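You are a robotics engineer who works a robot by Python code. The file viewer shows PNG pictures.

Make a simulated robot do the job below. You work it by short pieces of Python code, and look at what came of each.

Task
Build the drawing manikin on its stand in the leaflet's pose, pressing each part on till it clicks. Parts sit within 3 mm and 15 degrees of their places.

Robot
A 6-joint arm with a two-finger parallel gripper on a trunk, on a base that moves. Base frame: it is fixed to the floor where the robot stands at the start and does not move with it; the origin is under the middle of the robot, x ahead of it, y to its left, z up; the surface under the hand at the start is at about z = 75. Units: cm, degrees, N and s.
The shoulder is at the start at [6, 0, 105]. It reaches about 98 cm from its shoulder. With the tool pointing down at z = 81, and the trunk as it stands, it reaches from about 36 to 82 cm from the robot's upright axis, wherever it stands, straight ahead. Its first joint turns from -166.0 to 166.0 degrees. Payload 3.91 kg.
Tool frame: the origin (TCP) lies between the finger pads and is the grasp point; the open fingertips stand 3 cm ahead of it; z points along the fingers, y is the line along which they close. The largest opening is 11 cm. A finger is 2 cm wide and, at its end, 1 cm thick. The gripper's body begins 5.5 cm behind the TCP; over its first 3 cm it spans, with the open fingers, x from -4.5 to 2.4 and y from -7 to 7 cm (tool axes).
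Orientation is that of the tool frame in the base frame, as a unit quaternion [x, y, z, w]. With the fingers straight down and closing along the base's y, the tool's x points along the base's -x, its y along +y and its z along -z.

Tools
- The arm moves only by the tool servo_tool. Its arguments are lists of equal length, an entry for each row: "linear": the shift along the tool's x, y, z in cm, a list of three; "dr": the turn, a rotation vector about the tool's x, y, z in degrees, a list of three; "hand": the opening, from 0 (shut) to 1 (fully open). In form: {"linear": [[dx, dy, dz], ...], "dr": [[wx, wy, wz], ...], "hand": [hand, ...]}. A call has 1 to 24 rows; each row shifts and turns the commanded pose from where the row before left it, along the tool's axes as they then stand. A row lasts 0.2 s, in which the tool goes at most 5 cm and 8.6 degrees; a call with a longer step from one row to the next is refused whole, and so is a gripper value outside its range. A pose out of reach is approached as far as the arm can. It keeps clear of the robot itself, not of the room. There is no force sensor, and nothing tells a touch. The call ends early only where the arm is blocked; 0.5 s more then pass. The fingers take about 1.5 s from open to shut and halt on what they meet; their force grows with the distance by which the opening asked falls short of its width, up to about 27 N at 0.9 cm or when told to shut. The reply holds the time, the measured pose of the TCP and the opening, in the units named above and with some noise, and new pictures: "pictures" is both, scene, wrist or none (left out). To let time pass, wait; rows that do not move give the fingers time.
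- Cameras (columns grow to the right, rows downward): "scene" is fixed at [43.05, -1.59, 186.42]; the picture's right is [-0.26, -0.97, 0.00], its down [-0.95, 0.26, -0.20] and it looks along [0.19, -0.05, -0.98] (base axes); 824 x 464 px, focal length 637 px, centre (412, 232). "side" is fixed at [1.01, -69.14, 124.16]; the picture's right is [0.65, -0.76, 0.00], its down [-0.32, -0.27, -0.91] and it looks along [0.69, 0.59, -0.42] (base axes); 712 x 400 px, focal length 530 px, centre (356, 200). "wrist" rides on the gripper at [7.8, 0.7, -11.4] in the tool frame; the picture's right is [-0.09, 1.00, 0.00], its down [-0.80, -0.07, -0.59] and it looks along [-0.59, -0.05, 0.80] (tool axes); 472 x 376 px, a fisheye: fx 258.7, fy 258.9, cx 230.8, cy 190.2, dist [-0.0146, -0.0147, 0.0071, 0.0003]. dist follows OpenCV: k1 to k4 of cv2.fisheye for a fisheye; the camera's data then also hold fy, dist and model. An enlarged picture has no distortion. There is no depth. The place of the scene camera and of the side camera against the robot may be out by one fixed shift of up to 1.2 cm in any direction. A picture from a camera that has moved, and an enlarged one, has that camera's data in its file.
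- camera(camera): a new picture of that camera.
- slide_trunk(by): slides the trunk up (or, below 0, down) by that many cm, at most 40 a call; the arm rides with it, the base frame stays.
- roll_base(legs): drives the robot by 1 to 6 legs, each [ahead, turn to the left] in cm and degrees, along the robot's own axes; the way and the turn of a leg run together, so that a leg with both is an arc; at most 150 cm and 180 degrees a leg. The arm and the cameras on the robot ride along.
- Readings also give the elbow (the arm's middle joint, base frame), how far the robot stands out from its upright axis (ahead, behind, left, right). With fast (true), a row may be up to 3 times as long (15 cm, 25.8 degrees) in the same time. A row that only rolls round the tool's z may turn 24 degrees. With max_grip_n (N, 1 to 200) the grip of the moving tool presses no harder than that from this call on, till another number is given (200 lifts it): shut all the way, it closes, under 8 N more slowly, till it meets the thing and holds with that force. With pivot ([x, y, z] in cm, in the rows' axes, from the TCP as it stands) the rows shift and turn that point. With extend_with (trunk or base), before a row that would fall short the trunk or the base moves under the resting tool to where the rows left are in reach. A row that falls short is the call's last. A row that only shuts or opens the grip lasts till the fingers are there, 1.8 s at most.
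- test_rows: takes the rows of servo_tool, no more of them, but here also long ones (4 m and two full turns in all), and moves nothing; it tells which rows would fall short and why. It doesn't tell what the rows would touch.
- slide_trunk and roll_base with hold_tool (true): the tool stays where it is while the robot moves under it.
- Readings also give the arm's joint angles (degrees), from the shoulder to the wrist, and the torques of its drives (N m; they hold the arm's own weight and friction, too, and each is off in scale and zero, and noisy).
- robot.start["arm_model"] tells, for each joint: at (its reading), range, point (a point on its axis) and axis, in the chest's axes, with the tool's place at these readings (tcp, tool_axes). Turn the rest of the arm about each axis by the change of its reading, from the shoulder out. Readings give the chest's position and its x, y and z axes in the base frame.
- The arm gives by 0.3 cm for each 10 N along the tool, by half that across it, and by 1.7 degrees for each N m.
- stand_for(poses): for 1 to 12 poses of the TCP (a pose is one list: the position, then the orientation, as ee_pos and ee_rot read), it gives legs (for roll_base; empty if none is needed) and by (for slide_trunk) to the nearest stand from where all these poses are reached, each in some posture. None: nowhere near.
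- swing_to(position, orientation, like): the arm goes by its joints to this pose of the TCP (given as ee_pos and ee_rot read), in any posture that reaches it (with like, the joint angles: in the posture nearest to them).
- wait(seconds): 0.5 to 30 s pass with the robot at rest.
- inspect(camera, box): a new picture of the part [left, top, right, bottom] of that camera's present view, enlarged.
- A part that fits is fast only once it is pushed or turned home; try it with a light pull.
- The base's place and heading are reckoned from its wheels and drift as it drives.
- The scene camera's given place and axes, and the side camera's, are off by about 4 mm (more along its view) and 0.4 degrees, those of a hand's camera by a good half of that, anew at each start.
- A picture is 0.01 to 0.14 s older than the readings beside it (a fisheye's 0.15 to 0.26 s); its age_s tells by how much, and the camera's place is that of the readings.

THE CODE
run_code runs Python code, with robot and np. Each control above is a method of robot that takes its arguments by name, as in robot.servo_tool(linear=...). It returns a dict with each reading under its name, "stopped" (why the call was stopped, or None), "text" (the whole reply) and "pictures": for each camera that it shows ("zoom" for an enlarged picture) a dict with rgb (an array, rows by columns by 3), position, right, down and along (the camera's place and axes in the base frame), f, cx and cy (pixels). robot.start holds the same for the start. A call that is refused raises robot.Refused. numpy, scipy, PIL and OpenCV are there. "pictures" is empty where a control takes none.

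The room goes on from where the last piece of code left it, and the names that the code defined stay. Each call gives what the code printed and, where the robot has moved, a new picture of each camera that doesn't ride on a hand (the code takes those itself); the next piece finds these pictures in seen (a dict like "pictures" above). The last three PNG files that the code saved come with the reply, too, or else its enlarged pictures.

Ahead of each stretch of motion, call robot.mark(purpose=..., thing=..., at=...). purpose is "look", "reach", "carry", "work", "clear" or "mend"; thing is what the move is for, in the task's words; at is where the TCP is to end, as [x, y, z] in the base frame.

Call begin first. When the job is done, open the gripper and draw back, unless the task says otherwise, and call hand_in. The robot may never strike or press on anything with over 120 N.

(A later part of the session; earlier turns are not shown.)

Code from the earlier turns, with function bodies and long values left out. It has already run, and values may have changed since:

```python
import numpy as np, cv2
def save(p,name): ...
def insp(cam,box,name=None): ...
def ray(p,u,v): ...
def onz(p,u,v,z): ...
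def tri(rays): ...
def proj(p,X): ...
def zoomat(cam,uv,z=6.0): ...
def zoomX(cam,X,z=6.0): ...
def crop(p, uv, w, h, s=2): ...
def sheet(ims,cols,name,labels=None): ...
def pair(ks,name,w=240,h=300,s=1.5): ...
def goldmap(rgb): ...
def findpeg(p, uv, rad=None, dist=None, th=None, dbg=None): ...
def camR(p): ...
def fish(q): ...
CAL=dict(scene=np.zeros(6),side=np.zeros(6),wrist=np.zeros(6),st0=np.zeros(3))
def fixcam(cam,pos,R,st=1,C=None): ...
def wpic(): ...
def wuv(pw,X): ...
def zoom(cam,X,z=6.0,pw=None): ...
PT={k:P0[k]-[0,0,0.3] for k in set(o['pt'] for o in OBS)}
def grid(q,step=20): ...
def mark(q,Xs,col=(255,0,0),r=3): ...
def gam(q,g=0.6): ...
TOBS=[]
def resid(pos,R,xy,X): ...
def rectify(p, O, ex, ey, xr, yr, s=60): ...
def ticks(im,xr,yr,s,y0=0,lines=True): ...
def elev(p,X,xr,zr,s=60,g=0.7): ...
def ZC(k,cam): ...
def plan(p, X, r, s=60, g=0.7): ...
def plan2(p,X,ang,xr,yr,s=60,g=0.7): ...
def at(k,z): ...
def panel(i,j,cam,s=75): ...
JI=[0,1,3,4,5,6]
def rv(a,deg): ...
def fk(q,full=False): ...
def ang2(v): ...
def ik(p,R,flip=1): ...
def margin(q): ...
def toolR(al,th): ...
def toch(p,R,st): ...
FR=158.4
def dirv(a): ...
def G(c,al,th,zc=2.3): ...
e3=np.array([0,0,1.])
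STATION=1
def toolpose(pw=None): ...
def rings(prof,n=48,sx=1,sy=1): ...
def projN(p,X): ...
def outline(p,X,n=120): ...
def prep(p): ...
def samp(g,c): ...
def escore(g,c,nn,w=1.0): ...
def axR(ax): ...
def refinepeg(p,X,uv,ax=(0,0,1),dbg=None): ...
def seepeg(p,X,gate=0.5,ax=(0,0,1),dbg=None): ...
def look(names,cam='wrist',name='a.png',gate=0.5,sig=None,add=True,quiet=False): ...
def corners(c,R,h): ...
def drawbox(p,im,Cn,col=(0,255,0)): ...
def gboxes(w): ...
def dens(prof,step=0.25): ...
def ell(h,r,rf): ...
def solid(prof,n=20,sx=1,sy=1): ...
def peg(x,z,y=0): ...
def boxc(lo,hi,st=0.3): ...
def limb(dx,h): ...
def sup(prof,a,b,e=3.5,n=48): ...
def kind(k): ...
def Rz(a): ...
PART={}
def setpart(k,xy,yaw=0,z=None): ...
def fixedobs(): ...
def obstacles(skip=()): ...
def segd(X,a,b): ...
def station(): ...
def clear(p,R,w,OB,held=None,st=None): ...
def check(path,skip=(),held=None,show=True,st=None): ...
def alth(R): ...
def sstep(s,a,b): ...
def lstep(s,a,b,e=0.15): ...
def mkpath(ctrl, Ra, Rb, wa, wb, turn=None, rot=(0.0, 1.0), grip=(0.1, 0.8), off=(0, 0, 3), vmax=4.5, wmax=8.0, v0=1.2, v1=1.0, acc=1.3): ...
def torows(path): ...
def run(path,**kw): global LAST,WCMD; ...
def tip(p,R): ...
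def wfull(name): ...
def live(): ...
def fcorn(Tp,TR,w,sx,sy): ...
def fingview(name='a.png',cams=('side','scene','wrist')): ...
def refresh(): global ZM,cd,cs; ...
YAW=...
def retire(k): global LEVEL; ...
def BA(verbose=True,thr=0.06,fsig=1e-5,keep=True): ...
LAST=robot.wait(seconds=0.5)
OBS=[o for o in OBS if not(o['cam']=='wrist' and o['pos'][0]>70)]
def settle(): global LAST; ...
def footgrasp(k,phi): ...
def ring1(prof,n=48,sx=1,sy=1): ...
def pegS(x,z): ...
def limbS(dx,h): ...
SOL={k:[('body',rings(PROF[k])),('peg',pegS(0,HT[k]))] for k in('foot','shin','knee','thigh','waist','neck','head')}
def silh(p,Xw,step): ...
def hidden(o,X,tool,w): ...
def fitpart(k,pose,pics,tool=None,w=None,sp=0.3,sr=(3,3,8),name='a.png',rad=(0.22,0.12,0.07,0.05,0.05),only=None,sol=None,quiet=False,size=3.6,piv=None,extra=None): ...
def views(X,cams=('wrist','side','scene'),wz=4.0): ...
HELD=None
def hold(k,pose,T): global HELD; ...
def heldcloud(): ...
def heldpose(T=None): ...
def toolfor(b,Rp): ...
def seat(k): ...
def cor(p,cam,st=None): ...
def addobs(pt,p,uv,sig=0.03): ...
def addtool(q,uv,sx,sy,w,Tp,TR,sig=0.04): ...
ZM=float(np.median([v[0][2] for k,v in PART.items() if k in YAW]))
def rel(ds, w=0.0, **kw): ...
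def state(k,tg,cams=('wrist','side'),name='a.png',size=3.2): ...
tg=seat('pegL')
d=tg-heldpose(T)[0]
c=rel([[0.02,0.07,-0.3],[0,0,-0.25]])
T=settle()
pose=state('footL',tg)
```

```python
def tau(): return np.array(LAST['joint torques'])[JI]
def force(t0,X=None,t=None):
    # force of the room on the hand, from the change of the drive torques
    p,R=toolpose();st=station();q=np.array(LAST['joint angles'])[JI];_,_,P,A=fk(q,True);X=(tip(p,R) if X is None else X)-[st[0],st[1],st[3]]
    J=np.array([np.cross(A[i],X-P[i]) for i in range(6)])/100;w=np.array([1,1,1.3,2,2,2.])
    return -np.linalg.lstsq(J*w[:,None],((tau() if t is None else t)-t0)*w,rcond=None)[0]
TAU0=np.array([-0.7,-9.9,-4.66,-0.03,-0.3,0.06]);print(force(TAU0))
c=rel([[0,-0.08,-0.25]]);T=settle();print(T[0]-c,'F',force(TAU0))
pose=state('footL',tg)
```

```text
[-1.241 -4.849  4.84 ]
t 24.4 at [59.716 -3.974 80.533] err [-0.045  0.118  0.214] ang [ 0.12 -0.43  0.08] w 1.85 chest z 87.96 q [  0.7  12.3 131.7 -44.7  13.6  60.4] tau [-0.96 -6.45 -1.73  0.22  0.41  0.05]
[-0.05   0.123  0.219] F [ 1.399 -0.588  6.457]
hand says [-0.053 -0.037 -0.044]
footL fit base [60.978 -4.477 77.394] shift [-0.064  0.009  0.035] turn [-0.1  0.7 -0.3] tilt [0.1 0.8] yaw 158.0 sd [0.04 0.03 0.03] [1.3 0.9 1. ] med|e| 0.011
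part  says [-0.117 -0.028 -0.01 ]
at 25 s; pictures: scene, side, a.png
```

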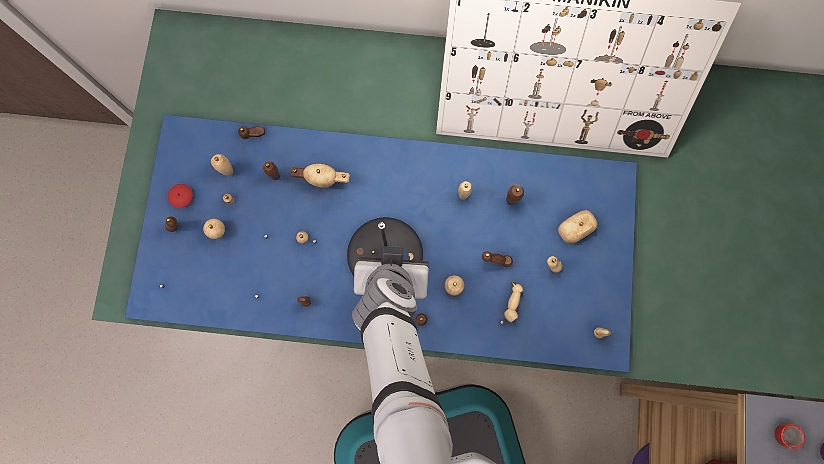

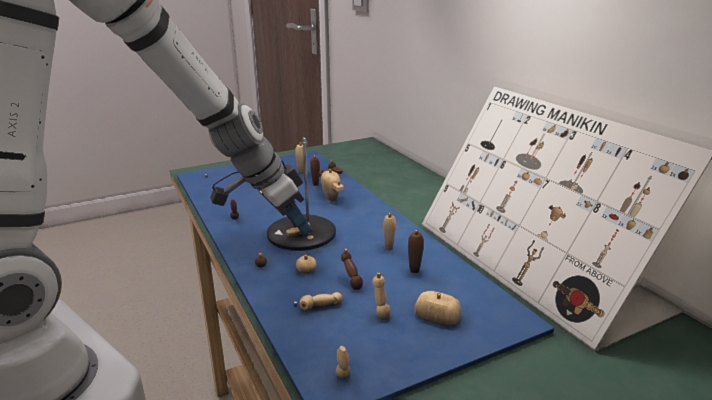

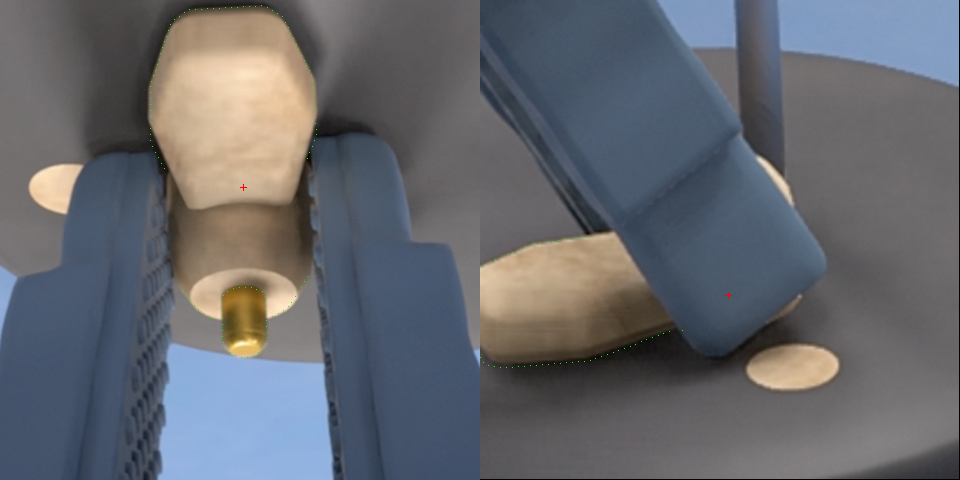

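```python
c=rel([[0,0,-0.35]]);T=settle();print(T[0]-c,'F',force(TAU0),LAST['ee_pos'])
pose=state('footL',tg)
```

```text
t 25.3 at [59.623 -4.038 80.602] err [-0.087 -0.068  0.415] ang [-0.05 -0.36  0.04] w 1.86 chest z 88.02 q [  0.7  12.3 131.9 -46.4  13.2  62. ] tau [-1.76 -4.2  -0.23  0.29  0.64  0.06]
[-0.086 -0.067  0.406] F [ 1.343 -0.779 11.492] [59.81, -3.89, 80.48]
hand says [-0.118 -0.106  0.021]
footL fit base [60.929 -4.558 77.462] shift [-0.048 -0.004  0.037] turn [-0.3  0.9 -0.4] tilt [-0.   1.1] yaw 157.9 sd [0.04 0.03 0.03] [1.3 0.9 1. ] med|e| 0.011
part  says [-0.166 -0.109  0.058]
at 26 s; pictures: scene, side, a.png
```

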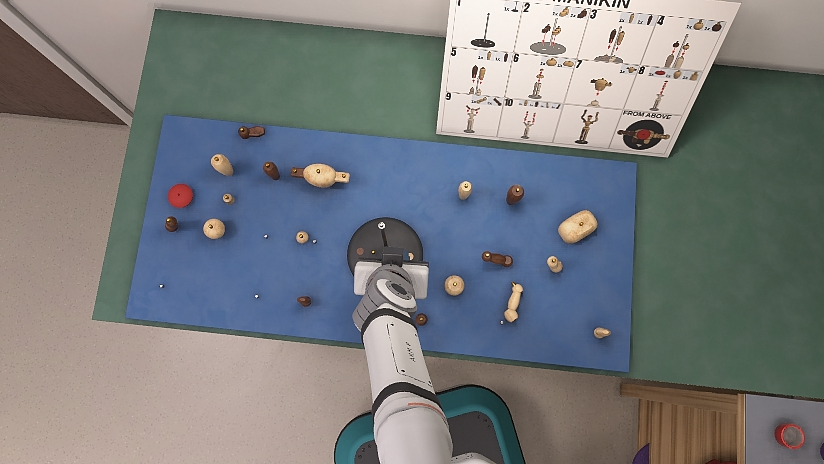

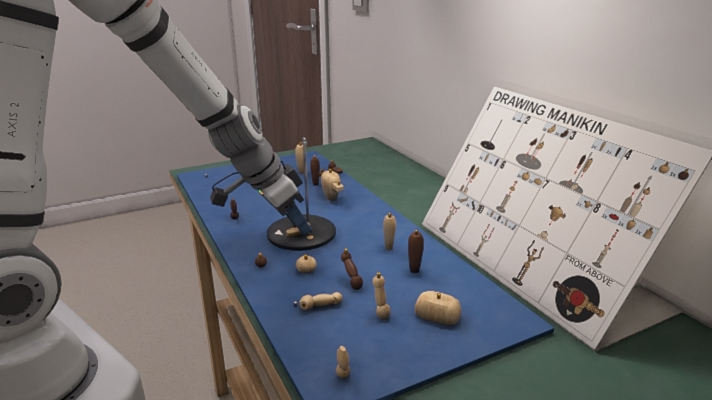

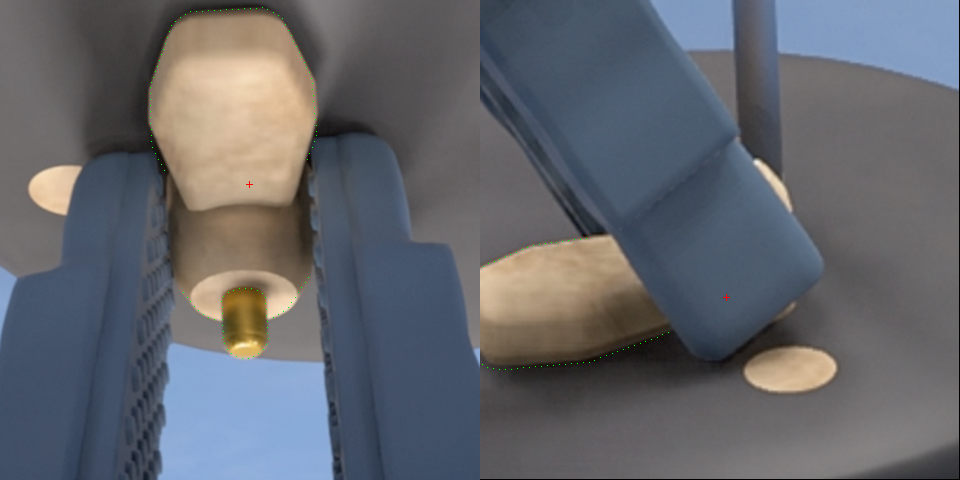

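```python
look(['pegD','kneeL','upD','kneeD','waist'],add=False,name=None)
def relview(tag):
    T=toolpose();o=look(['pegD'],add=False,name=None,quiet=True);p,uv=o['pegD'];d=(PT['pegD']-p['position'])@p['along']
    print(tag,'pegD in the camera',((uv-[p['cx'],p['cy']])/p['f']*d).round(3),'tool',T[0],'F',force(TAU0))
relview('pressed');A=zoom('side',tg+e3)
c=rel([[0,0,0.15]]);T=settle();relview('pulled');B=zoom('side',tg+e3)
look(['pegD','kneeL','upD','kneeD','waist'],add=False,name=None)
sheet([gam(crop(x,proj(x,tg+e3),240,200,3))['rgb'] for x in(A,B)],2,'a.png')
```

```text
pegD wrist d=17 off [-0.11  -0.033] vs colour [-0.004 -0.012] 0.49
kneeL wrist d=18 off [-0.038 -0.015] vs colour [-0.002  0.001] 0.53
upD wrist d=17 off [-0.245  0.01 ] vs colour [ 0.014 -0.015] 0.47
kneeD wrist d=8 off [-0.215 -0.087] vs colour [0.025 0.031] 0.42
waist wrist d=13 off [-0.243 -0.031] vs colour [0.006 0.004] 0.54
pressed pegD in the camera [ 3.986 -2.65 ] tool [59.625 -4.037 80.593] F [ 1.343 -0.779 11.492]
t 26.2 at [59.628 -4.037 80.593] err [ 0.004 -0.001 -0.151] ang [ 0.02  0.04 -0.02] w 1.85 chest z 88.0 q [  0.7  12.3 131.9 -46.1  13.2  61.7] tau [-1.66 -5.07 -1.01  0.19  0.81  0.11]
pulled pegD in the camera [ 3.989 -2.643] tool [59.621 -4.035 80.596] F [ 1.849 -0.925  9.448]
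pegD wrist d=17 off [-0.109 -0.027] vs colour [-0.004 -0.008] 0.5
kneeL wrist d=18 off [-0.036 -0.012] vs colour [-0.002 -0.   ] 0.54
upD wrist d=17 off [-0.249  0.014] vs colour [ 0.015 -0.014] 0.46
kneeD wrist d=8 off [-0.215 -0.09 ] vs colour [0.029 0.035] 0.41
waist wrist d=14 off [-0.25  -0.029] vs colour [0.006 0.005] 0.53
at 27 s; pictures: scene, side, a.png
```

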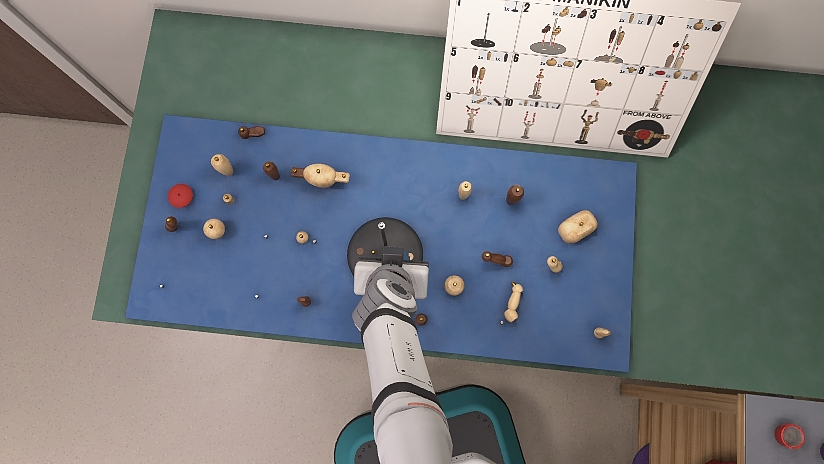

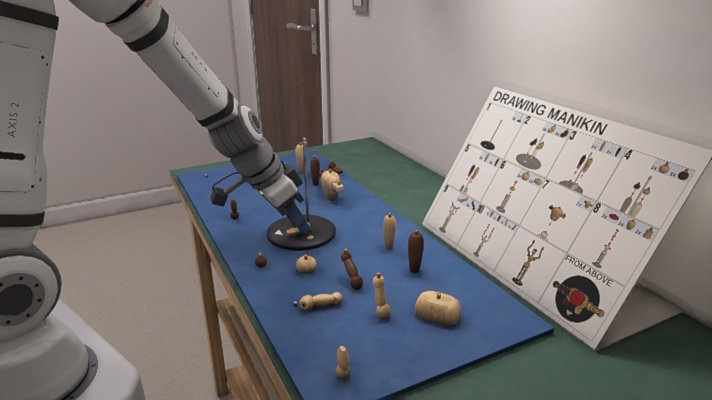

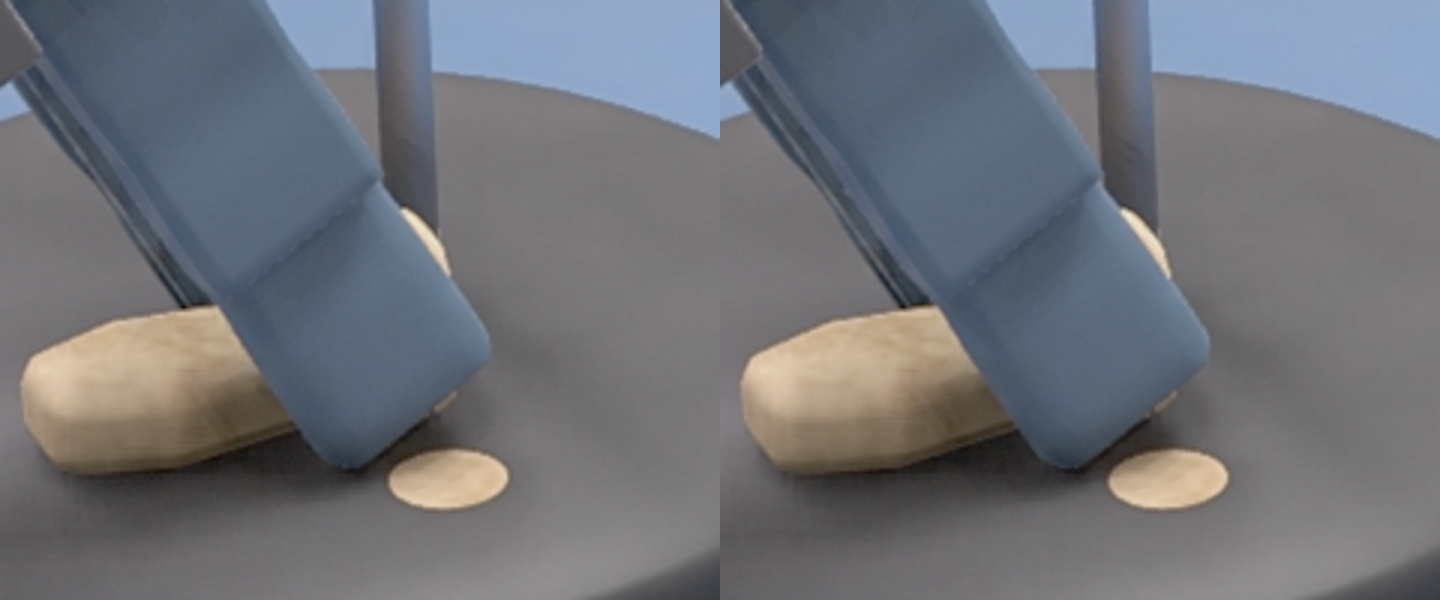

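```python
c=rel([[0,0,0.5],[0,0,0.45]]);T=settle();relview('pulled');B=zoom('side',tg+e3)
look(['pegD','kneeL','upD','kneeD','waist'],add=False,name=None);print(LAST['ee_pos'],LAST['chest position'],LAST['chest axes'])
sheet([gam(crop(x,proj(x,tg+e3),240,200,3))['rgb'] for x in(A,B)],2,'a.png')
```

```text
t 27.7 at [59.779 -4.038 81.114] err [ 0.158 -0.002 -0.432] ang [0.19 0.84 0.03] w 1.85 chest z 88.04 q [  0.8  11.6 131.2 -39.9  14.5  55.4] tau [-0.73 -9.35 -4.42 -0.09 -0.46  0.13]
pulled pegD in the camera [ 3.944 -3.065] tool [59.769 -4.037 81.094] F [-1.15   0.007  1.437]
pegD wrist d=17 off [-0.09   0.008] vs colour [-0.002 -0.002] 0.49
kneeL wrist d=18 off [-0.092  0.009] vs colour [-0.001  0.004] 0.54
upD wrist d=17 off [-0.11   0.038] vs colour [ 0.014 -0.013] 0.47
kneeD wrist d=8 off [-0.114  0.008] vs colour [0.02 0.02] 0.43
waist wrist d=14 off [-0.137  0.02 ] vs colour [0.003 0.008] 0.56
[59.83, -4.04, 80.98] [7.99, 0.05, 88.04] [[1.0, 0.0, -0.0001], [0.0, 1.0, 0.0], [0.0001, 0.0, 1.0]]
at 28 s; pictures: scene, side, a.png
```

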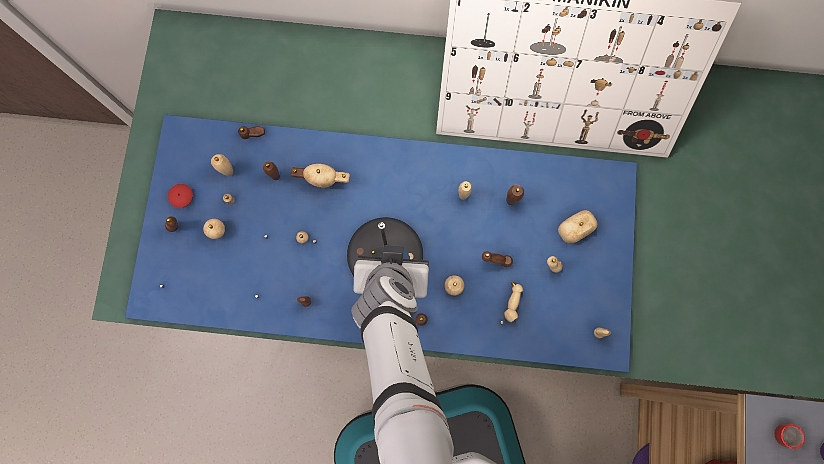

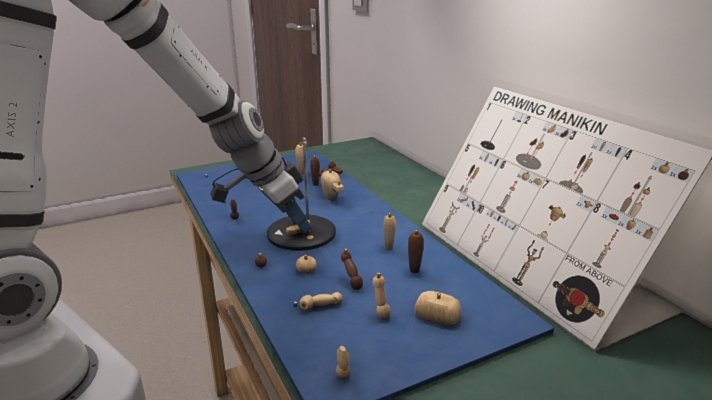

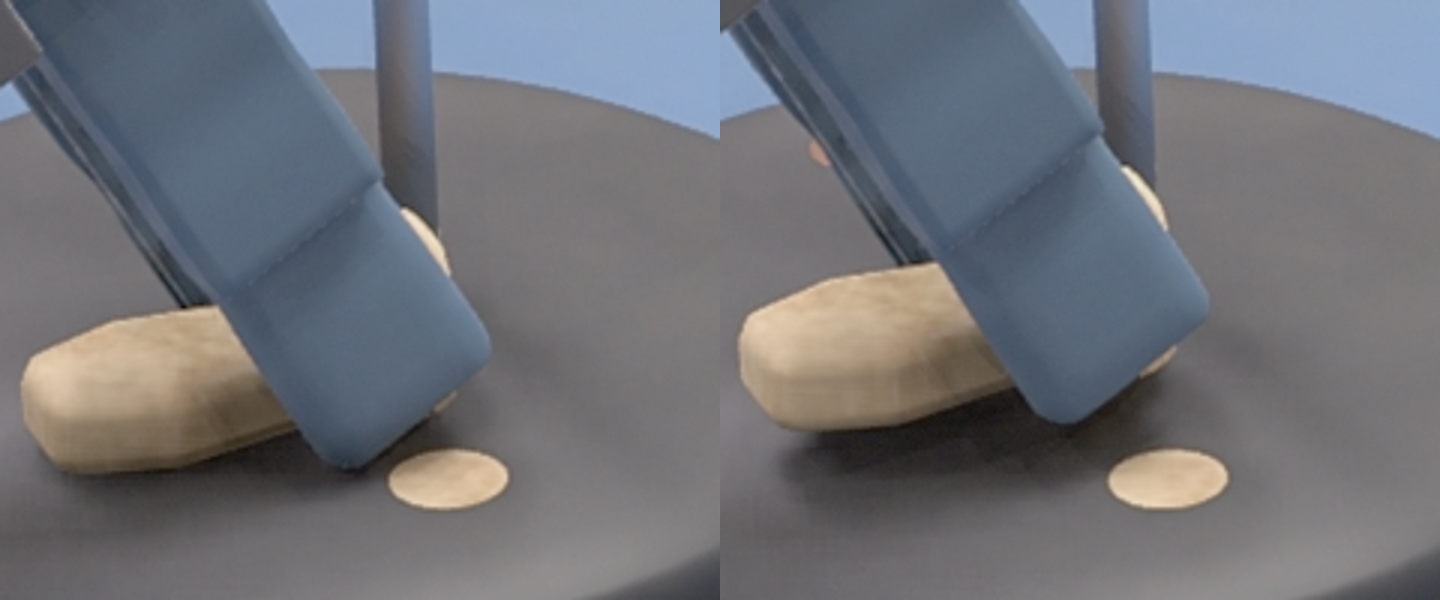

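```python
def overlay(p,sols,pose,cen,half,scale,col=(0,255,0)):
    s=p['f']/((cen-p['position'])@p['along']);W=int(2*half*s);q=crop(p,proj(p,cen),W,W,scale/W);im=gam(q,0.7)['rgb'].copy()
    for n,X in sols:
        for a in silh(q,X@pose[1].T+pose[0],6)[1]: cv2.circle(im,(int(a[0]),int(a[1])),1,col,-1)
    return im
sheet([overlay(x,SOL['foot'],(tg,Rz(FR)),tg+0.8*e3+0.8*dirv(FR),2.8,760) for x in(A,B)],2,'a.png')
for x in(A,B):
    fitpart('footL',(tg+(0.45*e3 if x is B else 0),Rz(FR)),[x],(T[0]-(0.46*e3 if x is A else 0)+[0,0.1,0],T[1]),sp=[0.03,0.03,0.3],sr=(0.5,0.5,1),name=None)
print(tg)
```

```text
footL fit base [61.096 -4.45  77.392] shift [ 0.    -0.001 -0.012] turn [-0.  0.  0.] tilt [0. 0.] yaw 158.4 sd [0.03 0.03 0.04] [0.5 0.5 1. ] med|e| 0.019
footL fit base [61.095 -4.449 77.883] shift [ 0.    -0.     0.029] turn [-0.  0. -0.] tilt [0. 0.] yaw 158.4 sd [0.03 0.03 0.04] [0.5 0.5 1. ] med|e| 0.019
[61.095 -4.449 77.404]
at 28 s; pictures: a.png
```

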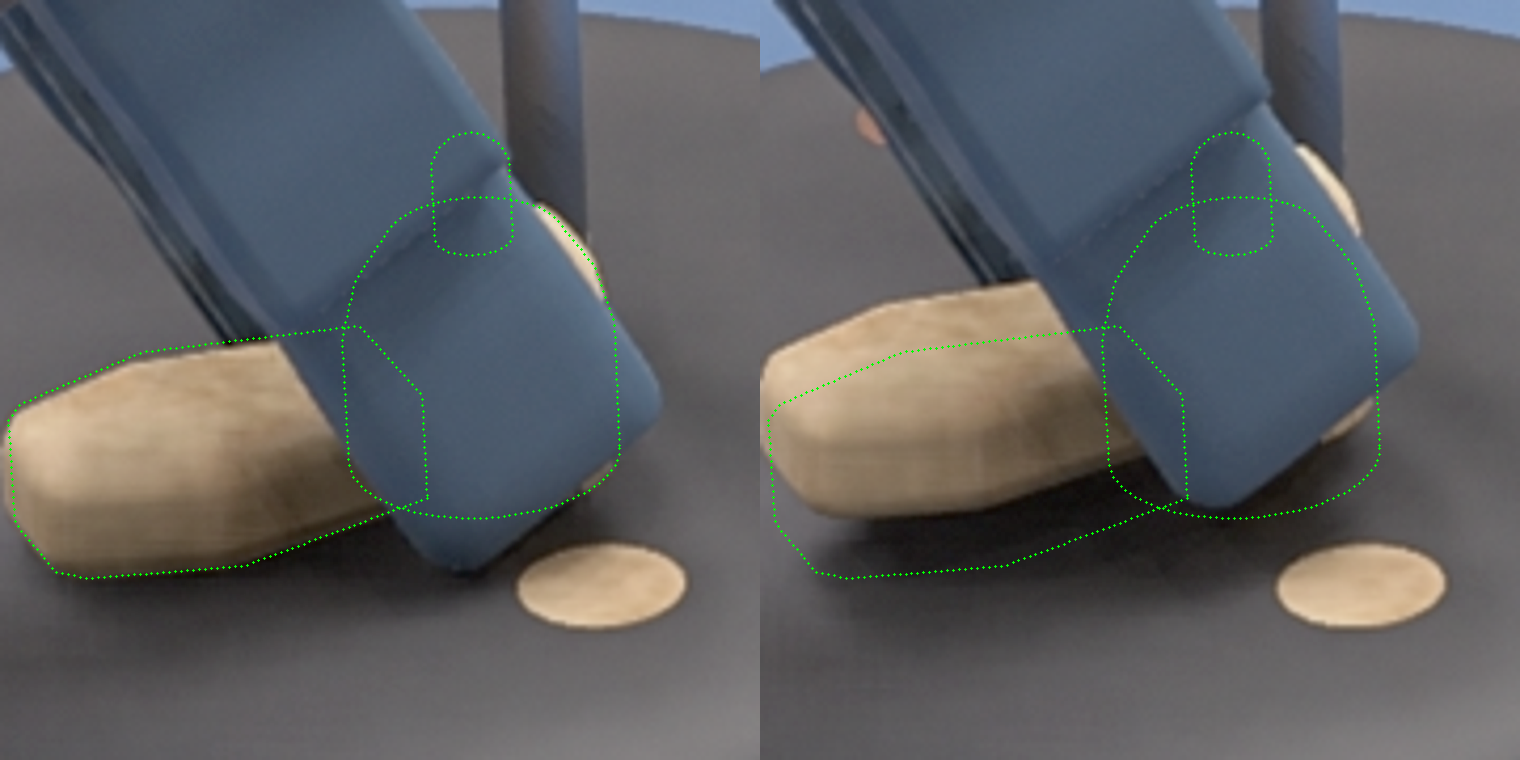

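```python
robot.mark(purpose='mend',thing='light foot',at=[59.8,-3.95,80.6])
c=rel([[0,0,0.65],[0,0,0],[0,0,-0.4],[0,0,-0.4],[0,0,-0.4],[0,0,-0.4],[0,0,-0.4],[0,0,-0.35]]);T=settle();relview('pressed');A2=zoom('side',tg+e3)
sheet([overlay(x,SOL['foot'],(tg,Rz(FR)),tg+0.8*e3+0.8*dirv(FR),2.8,760) for x in(A,A2)],2,'a.png')
```

```text
t 30.1 at [59.737 -3.992 80.53 ] err [-0.033  0.045  1.136] ang [ 0.08 -1.28 -0.07] w 1.85 chest z 88.05 q [  0.8  12.6 132.  -47.8  12.6  63.5] tau [-2.96  1.43  2.34  0.53  0.2   0.01]
pressed pegD in the camera [ 3.962 -2.607] tool [59.738 -3.982 80.522] F [-3.144 -3.878 24.59 ]
at 31 s; pictures: scene, side, a.png
```

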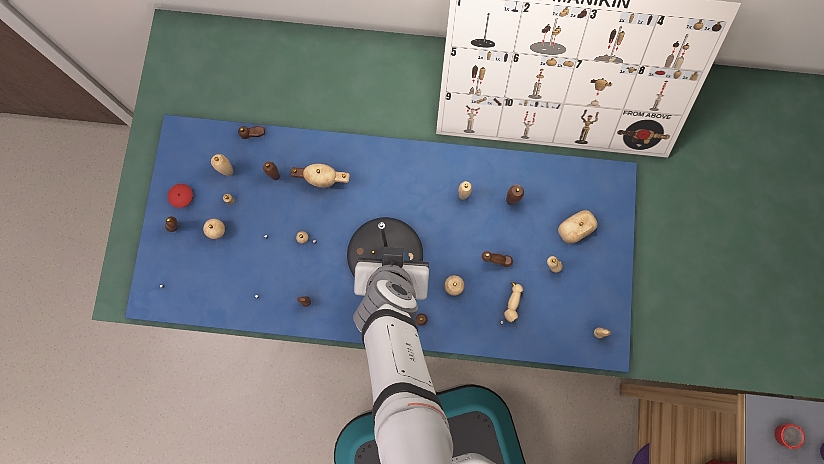

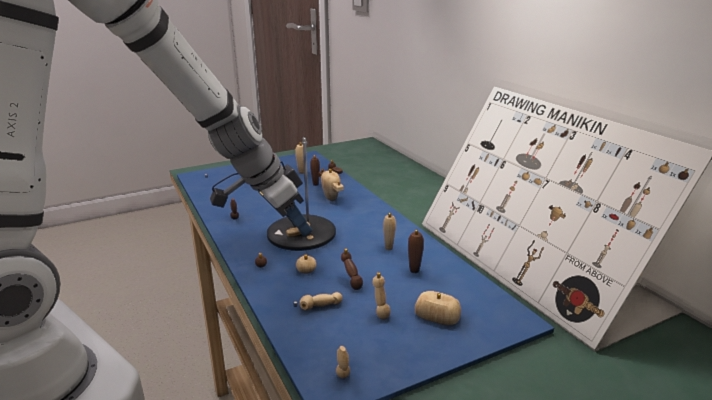

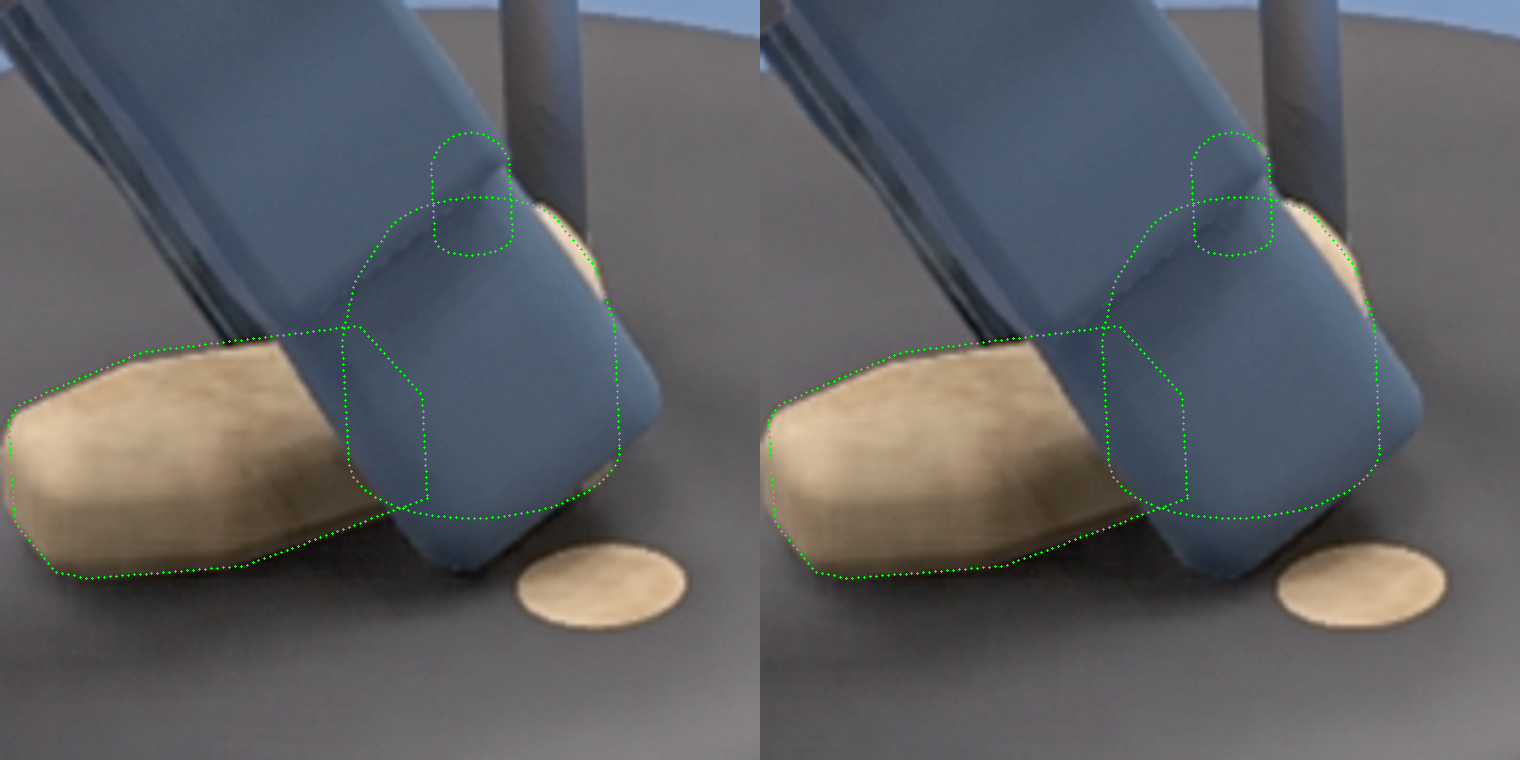

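```python
robot.mark(purpose='work',thing='light foot',at=[59.8,-3.95,80.7])
c=rel([[0,0,0.45],[0,0,0.35],[0,0,0.2]]);T=settle();relview('unloaded');B1=zoom('side',tg+e3)
c=rel([[0,0,0.2]]);T=settle();relview('pull');B2=zoom('side',tg+e3)
sheet([overlay(x,SOL['foot'],(tg,Rz(FR)),tg+0.8*e3+0.8*dirv(FR),2.8,760) for x in(B1,B2)],2,'a.png')
```

```text
t 31.4 at [59.739 -4.034 80.485] err [ 0.    -0.052 -1.037] ang [-0.06  0.92 -0.08] w 1.85 chest z 87.99 q [  0.8  12.4 131.6 -43.2  13.5  59. ] tau [-1.16 -7.03 -4.01 -0.14 -0.36  0.06]
unloaded pegD in the camera [ 3.965 -2.582] tool [59.747 -4.033 80.492] F [-2.72  -0.662  5.819]
t 32.2 at [59.702 -4.012 80.57 ] err [-0.045  0.022 -0.122] ang [0.12 0.16 0.04] w 1.85 chest z 88.01 q [  0.8  12.4 131.5 -42.7  13.7  58.4] tau [-3.62 -9.08 -5.29 -0.04 -1.52  0.05]
pull pegD in the camera [ 3.986 -2.594] tool [59.707 -4.006 80.574] F [-3.973 -4.141  3.517]
at 33 s; pictures: scene, side, a.png
```

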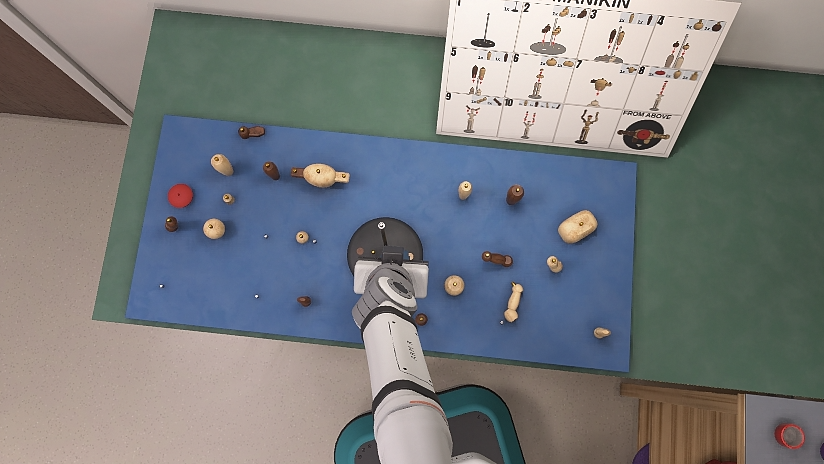

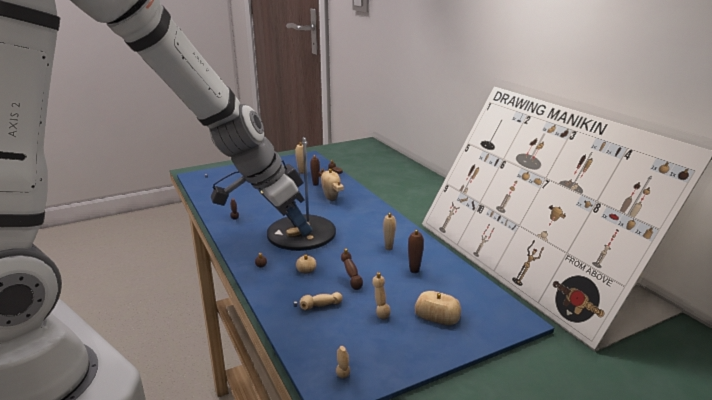

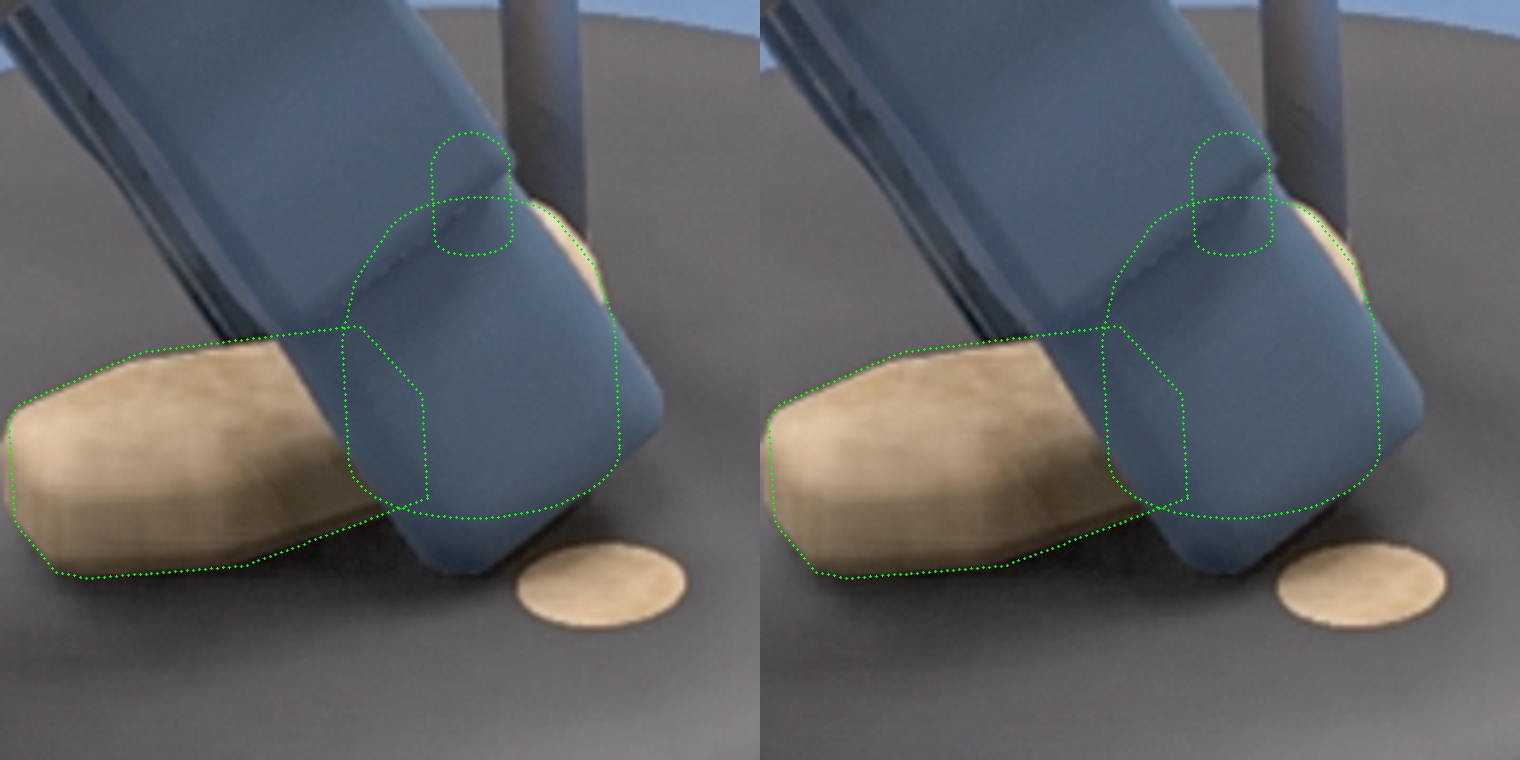

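```python
c=rel([[0,0,0.25]]);T=settle();relview('pull');B3=zoom('side',tg+e3)
sheet([overlay(x,SOL['foot'],(tg,Rz(FR)),tg+0.8*e3+0.8*dirv(FR),2.8,760) for x in(B2,B3)],2,'a.png')
```

```text
t 33.1 at [59.705 -3.973 80.602] err [-0.001  0.034 -0.222] ang [ 0.02  0.2  -0.09] w 1.85 chest z 88.02 q [  0.9  12.3 131.5 -41.8  13.8  57.5] tau [ -1.73 -11.17  -5.06  -0.11  -0.61   0.06]
pull pegD in the camera [ 3.994 -2.598] tool [59.706 -3.972 80.612] F [-1.658 -0.775 -0.649]
at 34 s; pictures: scene, side, a.png
```

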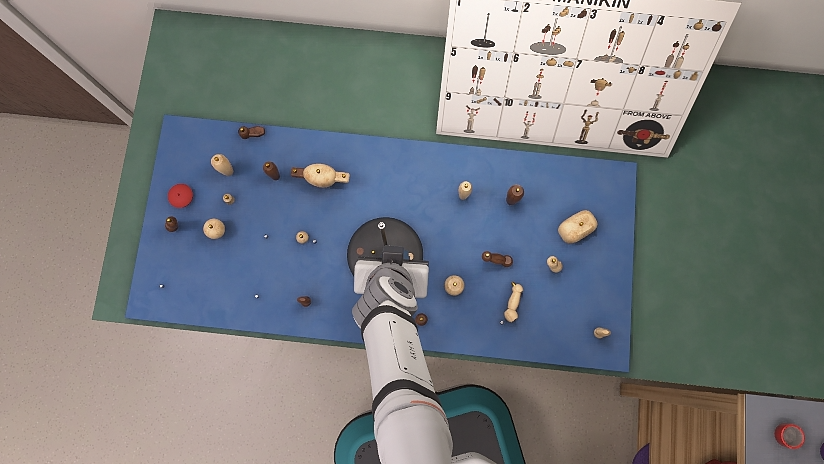

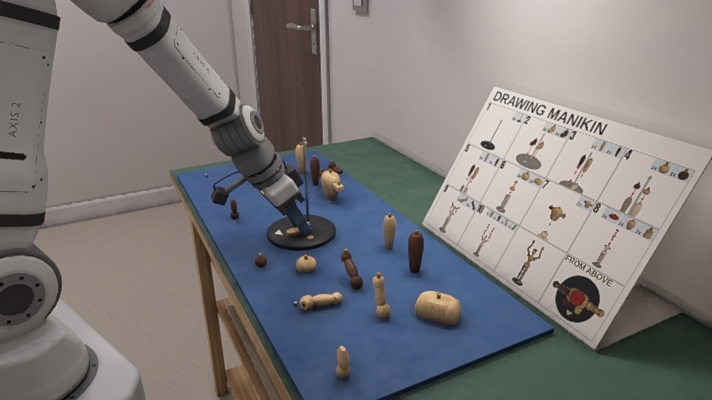

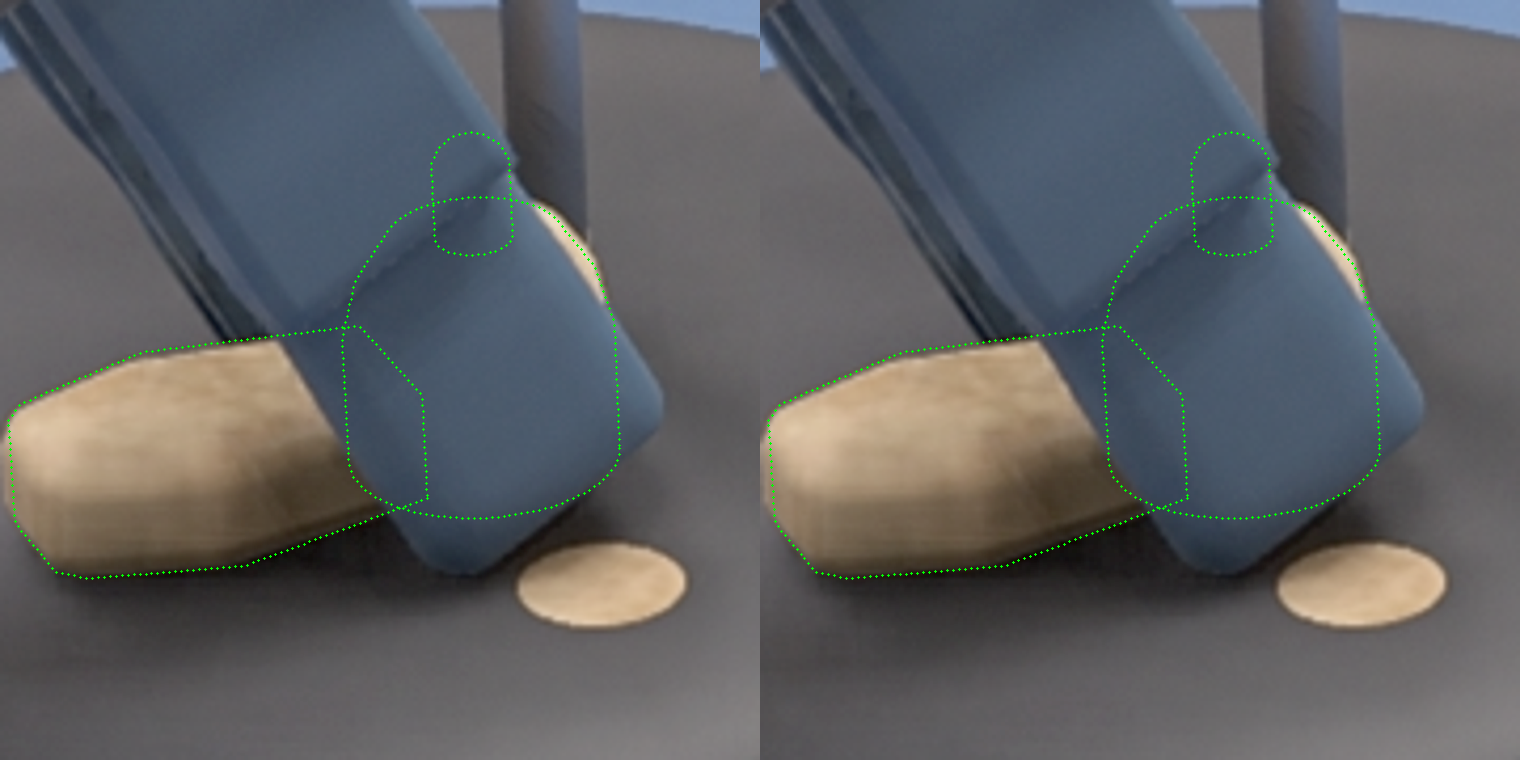

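```python
c=rel([[0,0,0.15]]);T=settle();relview('pull');B4=zoom('side',tg+e3);print(tau())
sheet([overlay(x,SOL['foot'],(tg,Rz(FR)),tg+0.8*e3+0.8*dirv(FR),2.8,760) for x in(B3,B4)],2,'a.png')
```

```text
t 34.2 at [59.825 -4.005 80.772] err [ 0.119 -0.034  0.01 ] ang [-0.01 -0.15  0.14] w 1.85 chest z 88.04 q [  0.8  12.  131.3 -41.   14.2  56.6] tau [-1.09 -9.81 -4.22 -0.07 -0.36  0.13]
pull pegD in the camera [ 3.925 -2.847] tool [59.87  -4.02  80.808] F [-0.677 -0.067  1.136]
[-0.75 -9.44 -4.57 -0.04 -0.38  0.08]
at 35 s; pictures: scene, side, a.png
```

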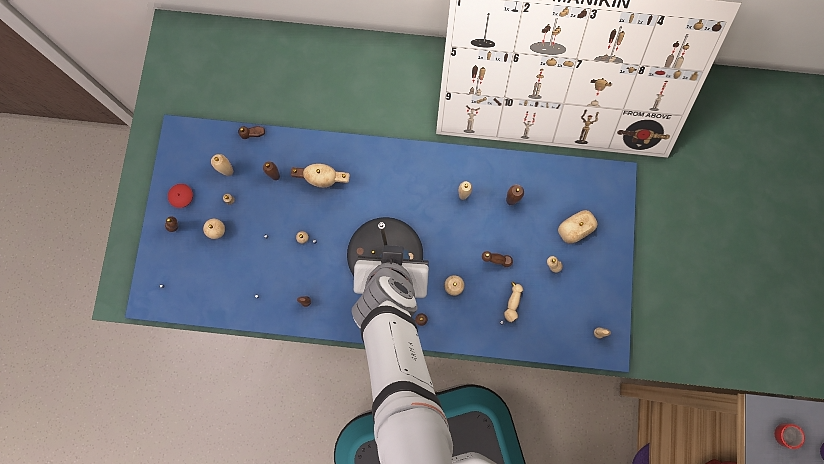

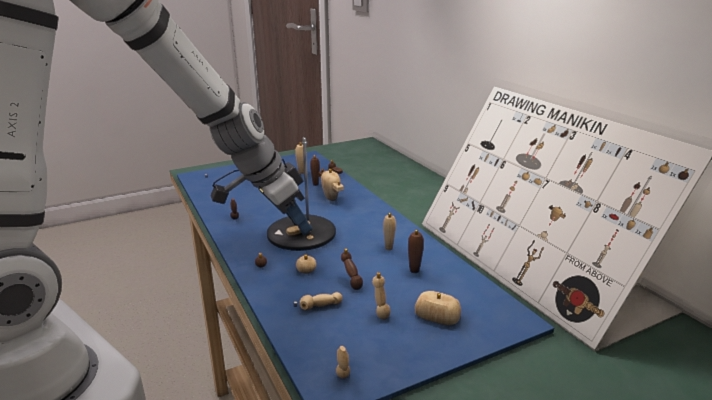

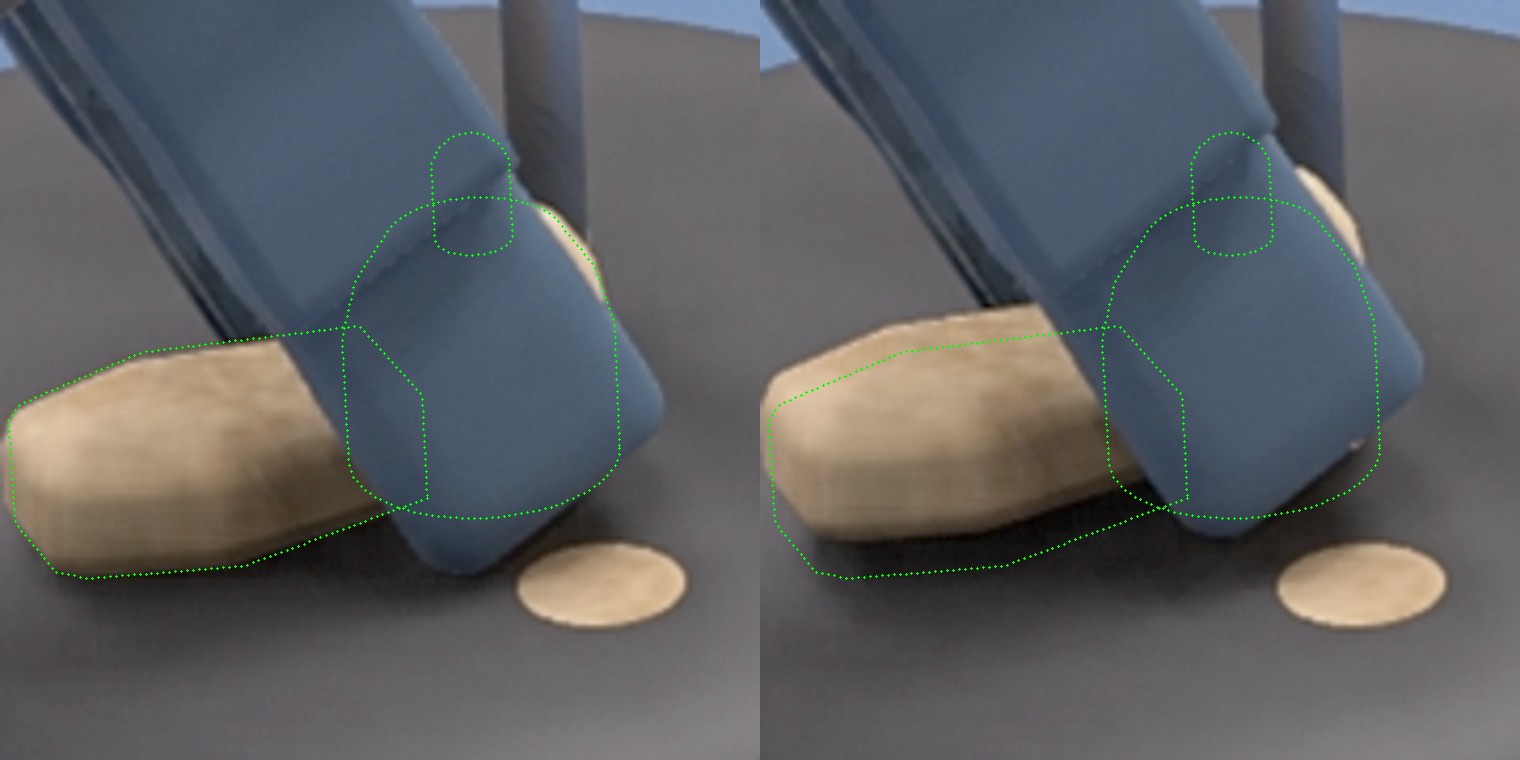

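```python
robot.mark(purpose='mend',thing='light foot',at=[59.8,-3.97,80.6])
c=rel([[0,0,0.7],[0,0,0],[0,0,-0.45],[0,0,-0.4],[0,0,-0.4],[0,0,-0.35]]);T=settle();TAU0=np.array([-0.75,-9.5,-4.55,-0.04,-0.38,0.08]);relview('pressed');A3=zoom('side',tg+e3)
robot.mark(purpose='work',thing='light foot',at=[59.8,-3.97,81.0])
c=rel([[0,0,0.25],[0,0,0.2],[0,0,0],[0,0,0]],max_grip_n=1);T=settle();relview('eased');print(LAST['gripper_width'])
c=rel([[0,0,0.3],[0,0,0.3]]);T=settle();relview('slip pull');B4=zoom('side',tg+e3);print(LAST['gripper_width'])
sheet([overlay(x,SOL['foot'],(tg,Rz(FR)),tg+0.8*e3+0.8*dirv(FR),2.8,760) for x in(A3,B4)],2,'a.png')
```

```text
t 36.1 at [59.797 -3.876 80.453] err [-0.074  0.144  0.546] ang [-0.09 -0.24 -0.13] w 1.85 chest z 88.11 q [  0.7  12.6 131.6 -44.3  13.6  60. ] tau [-3.54 -5.35 -2.17  0.2  -0.65  0.09]
pressed pegD in the camera [ 3.964 -2.573] tool [59.792 -3.875 80.452] F [-1.784 -4.552  9.292]
t 37.4 at [59.756 -4.008 80.585] err [-0.036 -0.133 -0.317] ang [ 0.16  0.22 -0.01] w 1.93 chest z 87.92 q [  0.8  12.4 131.5 -42.2  13.7  57.9] tau [-0.99 -8.27 -4.53  0.01 -0.45  0.08]
eased pegD in the camera [ 3.976 -2.59 ] tool [59.754 -4.012 80.584] F [-1.392  0.065  2.487]
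1.94
t 38.9 at [59.767 -4.056 80.78 ] err [ 0.013 -0.044 -0.403] ang [-0.12  0.58 -0.  ] w 1.98 chest z 87.93 q [  0.7  12.  131.1 -40.   14.7  55.6] tau [ -2.34 -10.68  -5.25  -0.11  -1.2    0.1 ]
slip pull pegD in the camera [ 3.948 -2.892] tool [59.769 -4.055 80.793] F [-0.664 -3.556 -1.75 ]
1.98
at 39 s; pictures: scene, side, a.png
```

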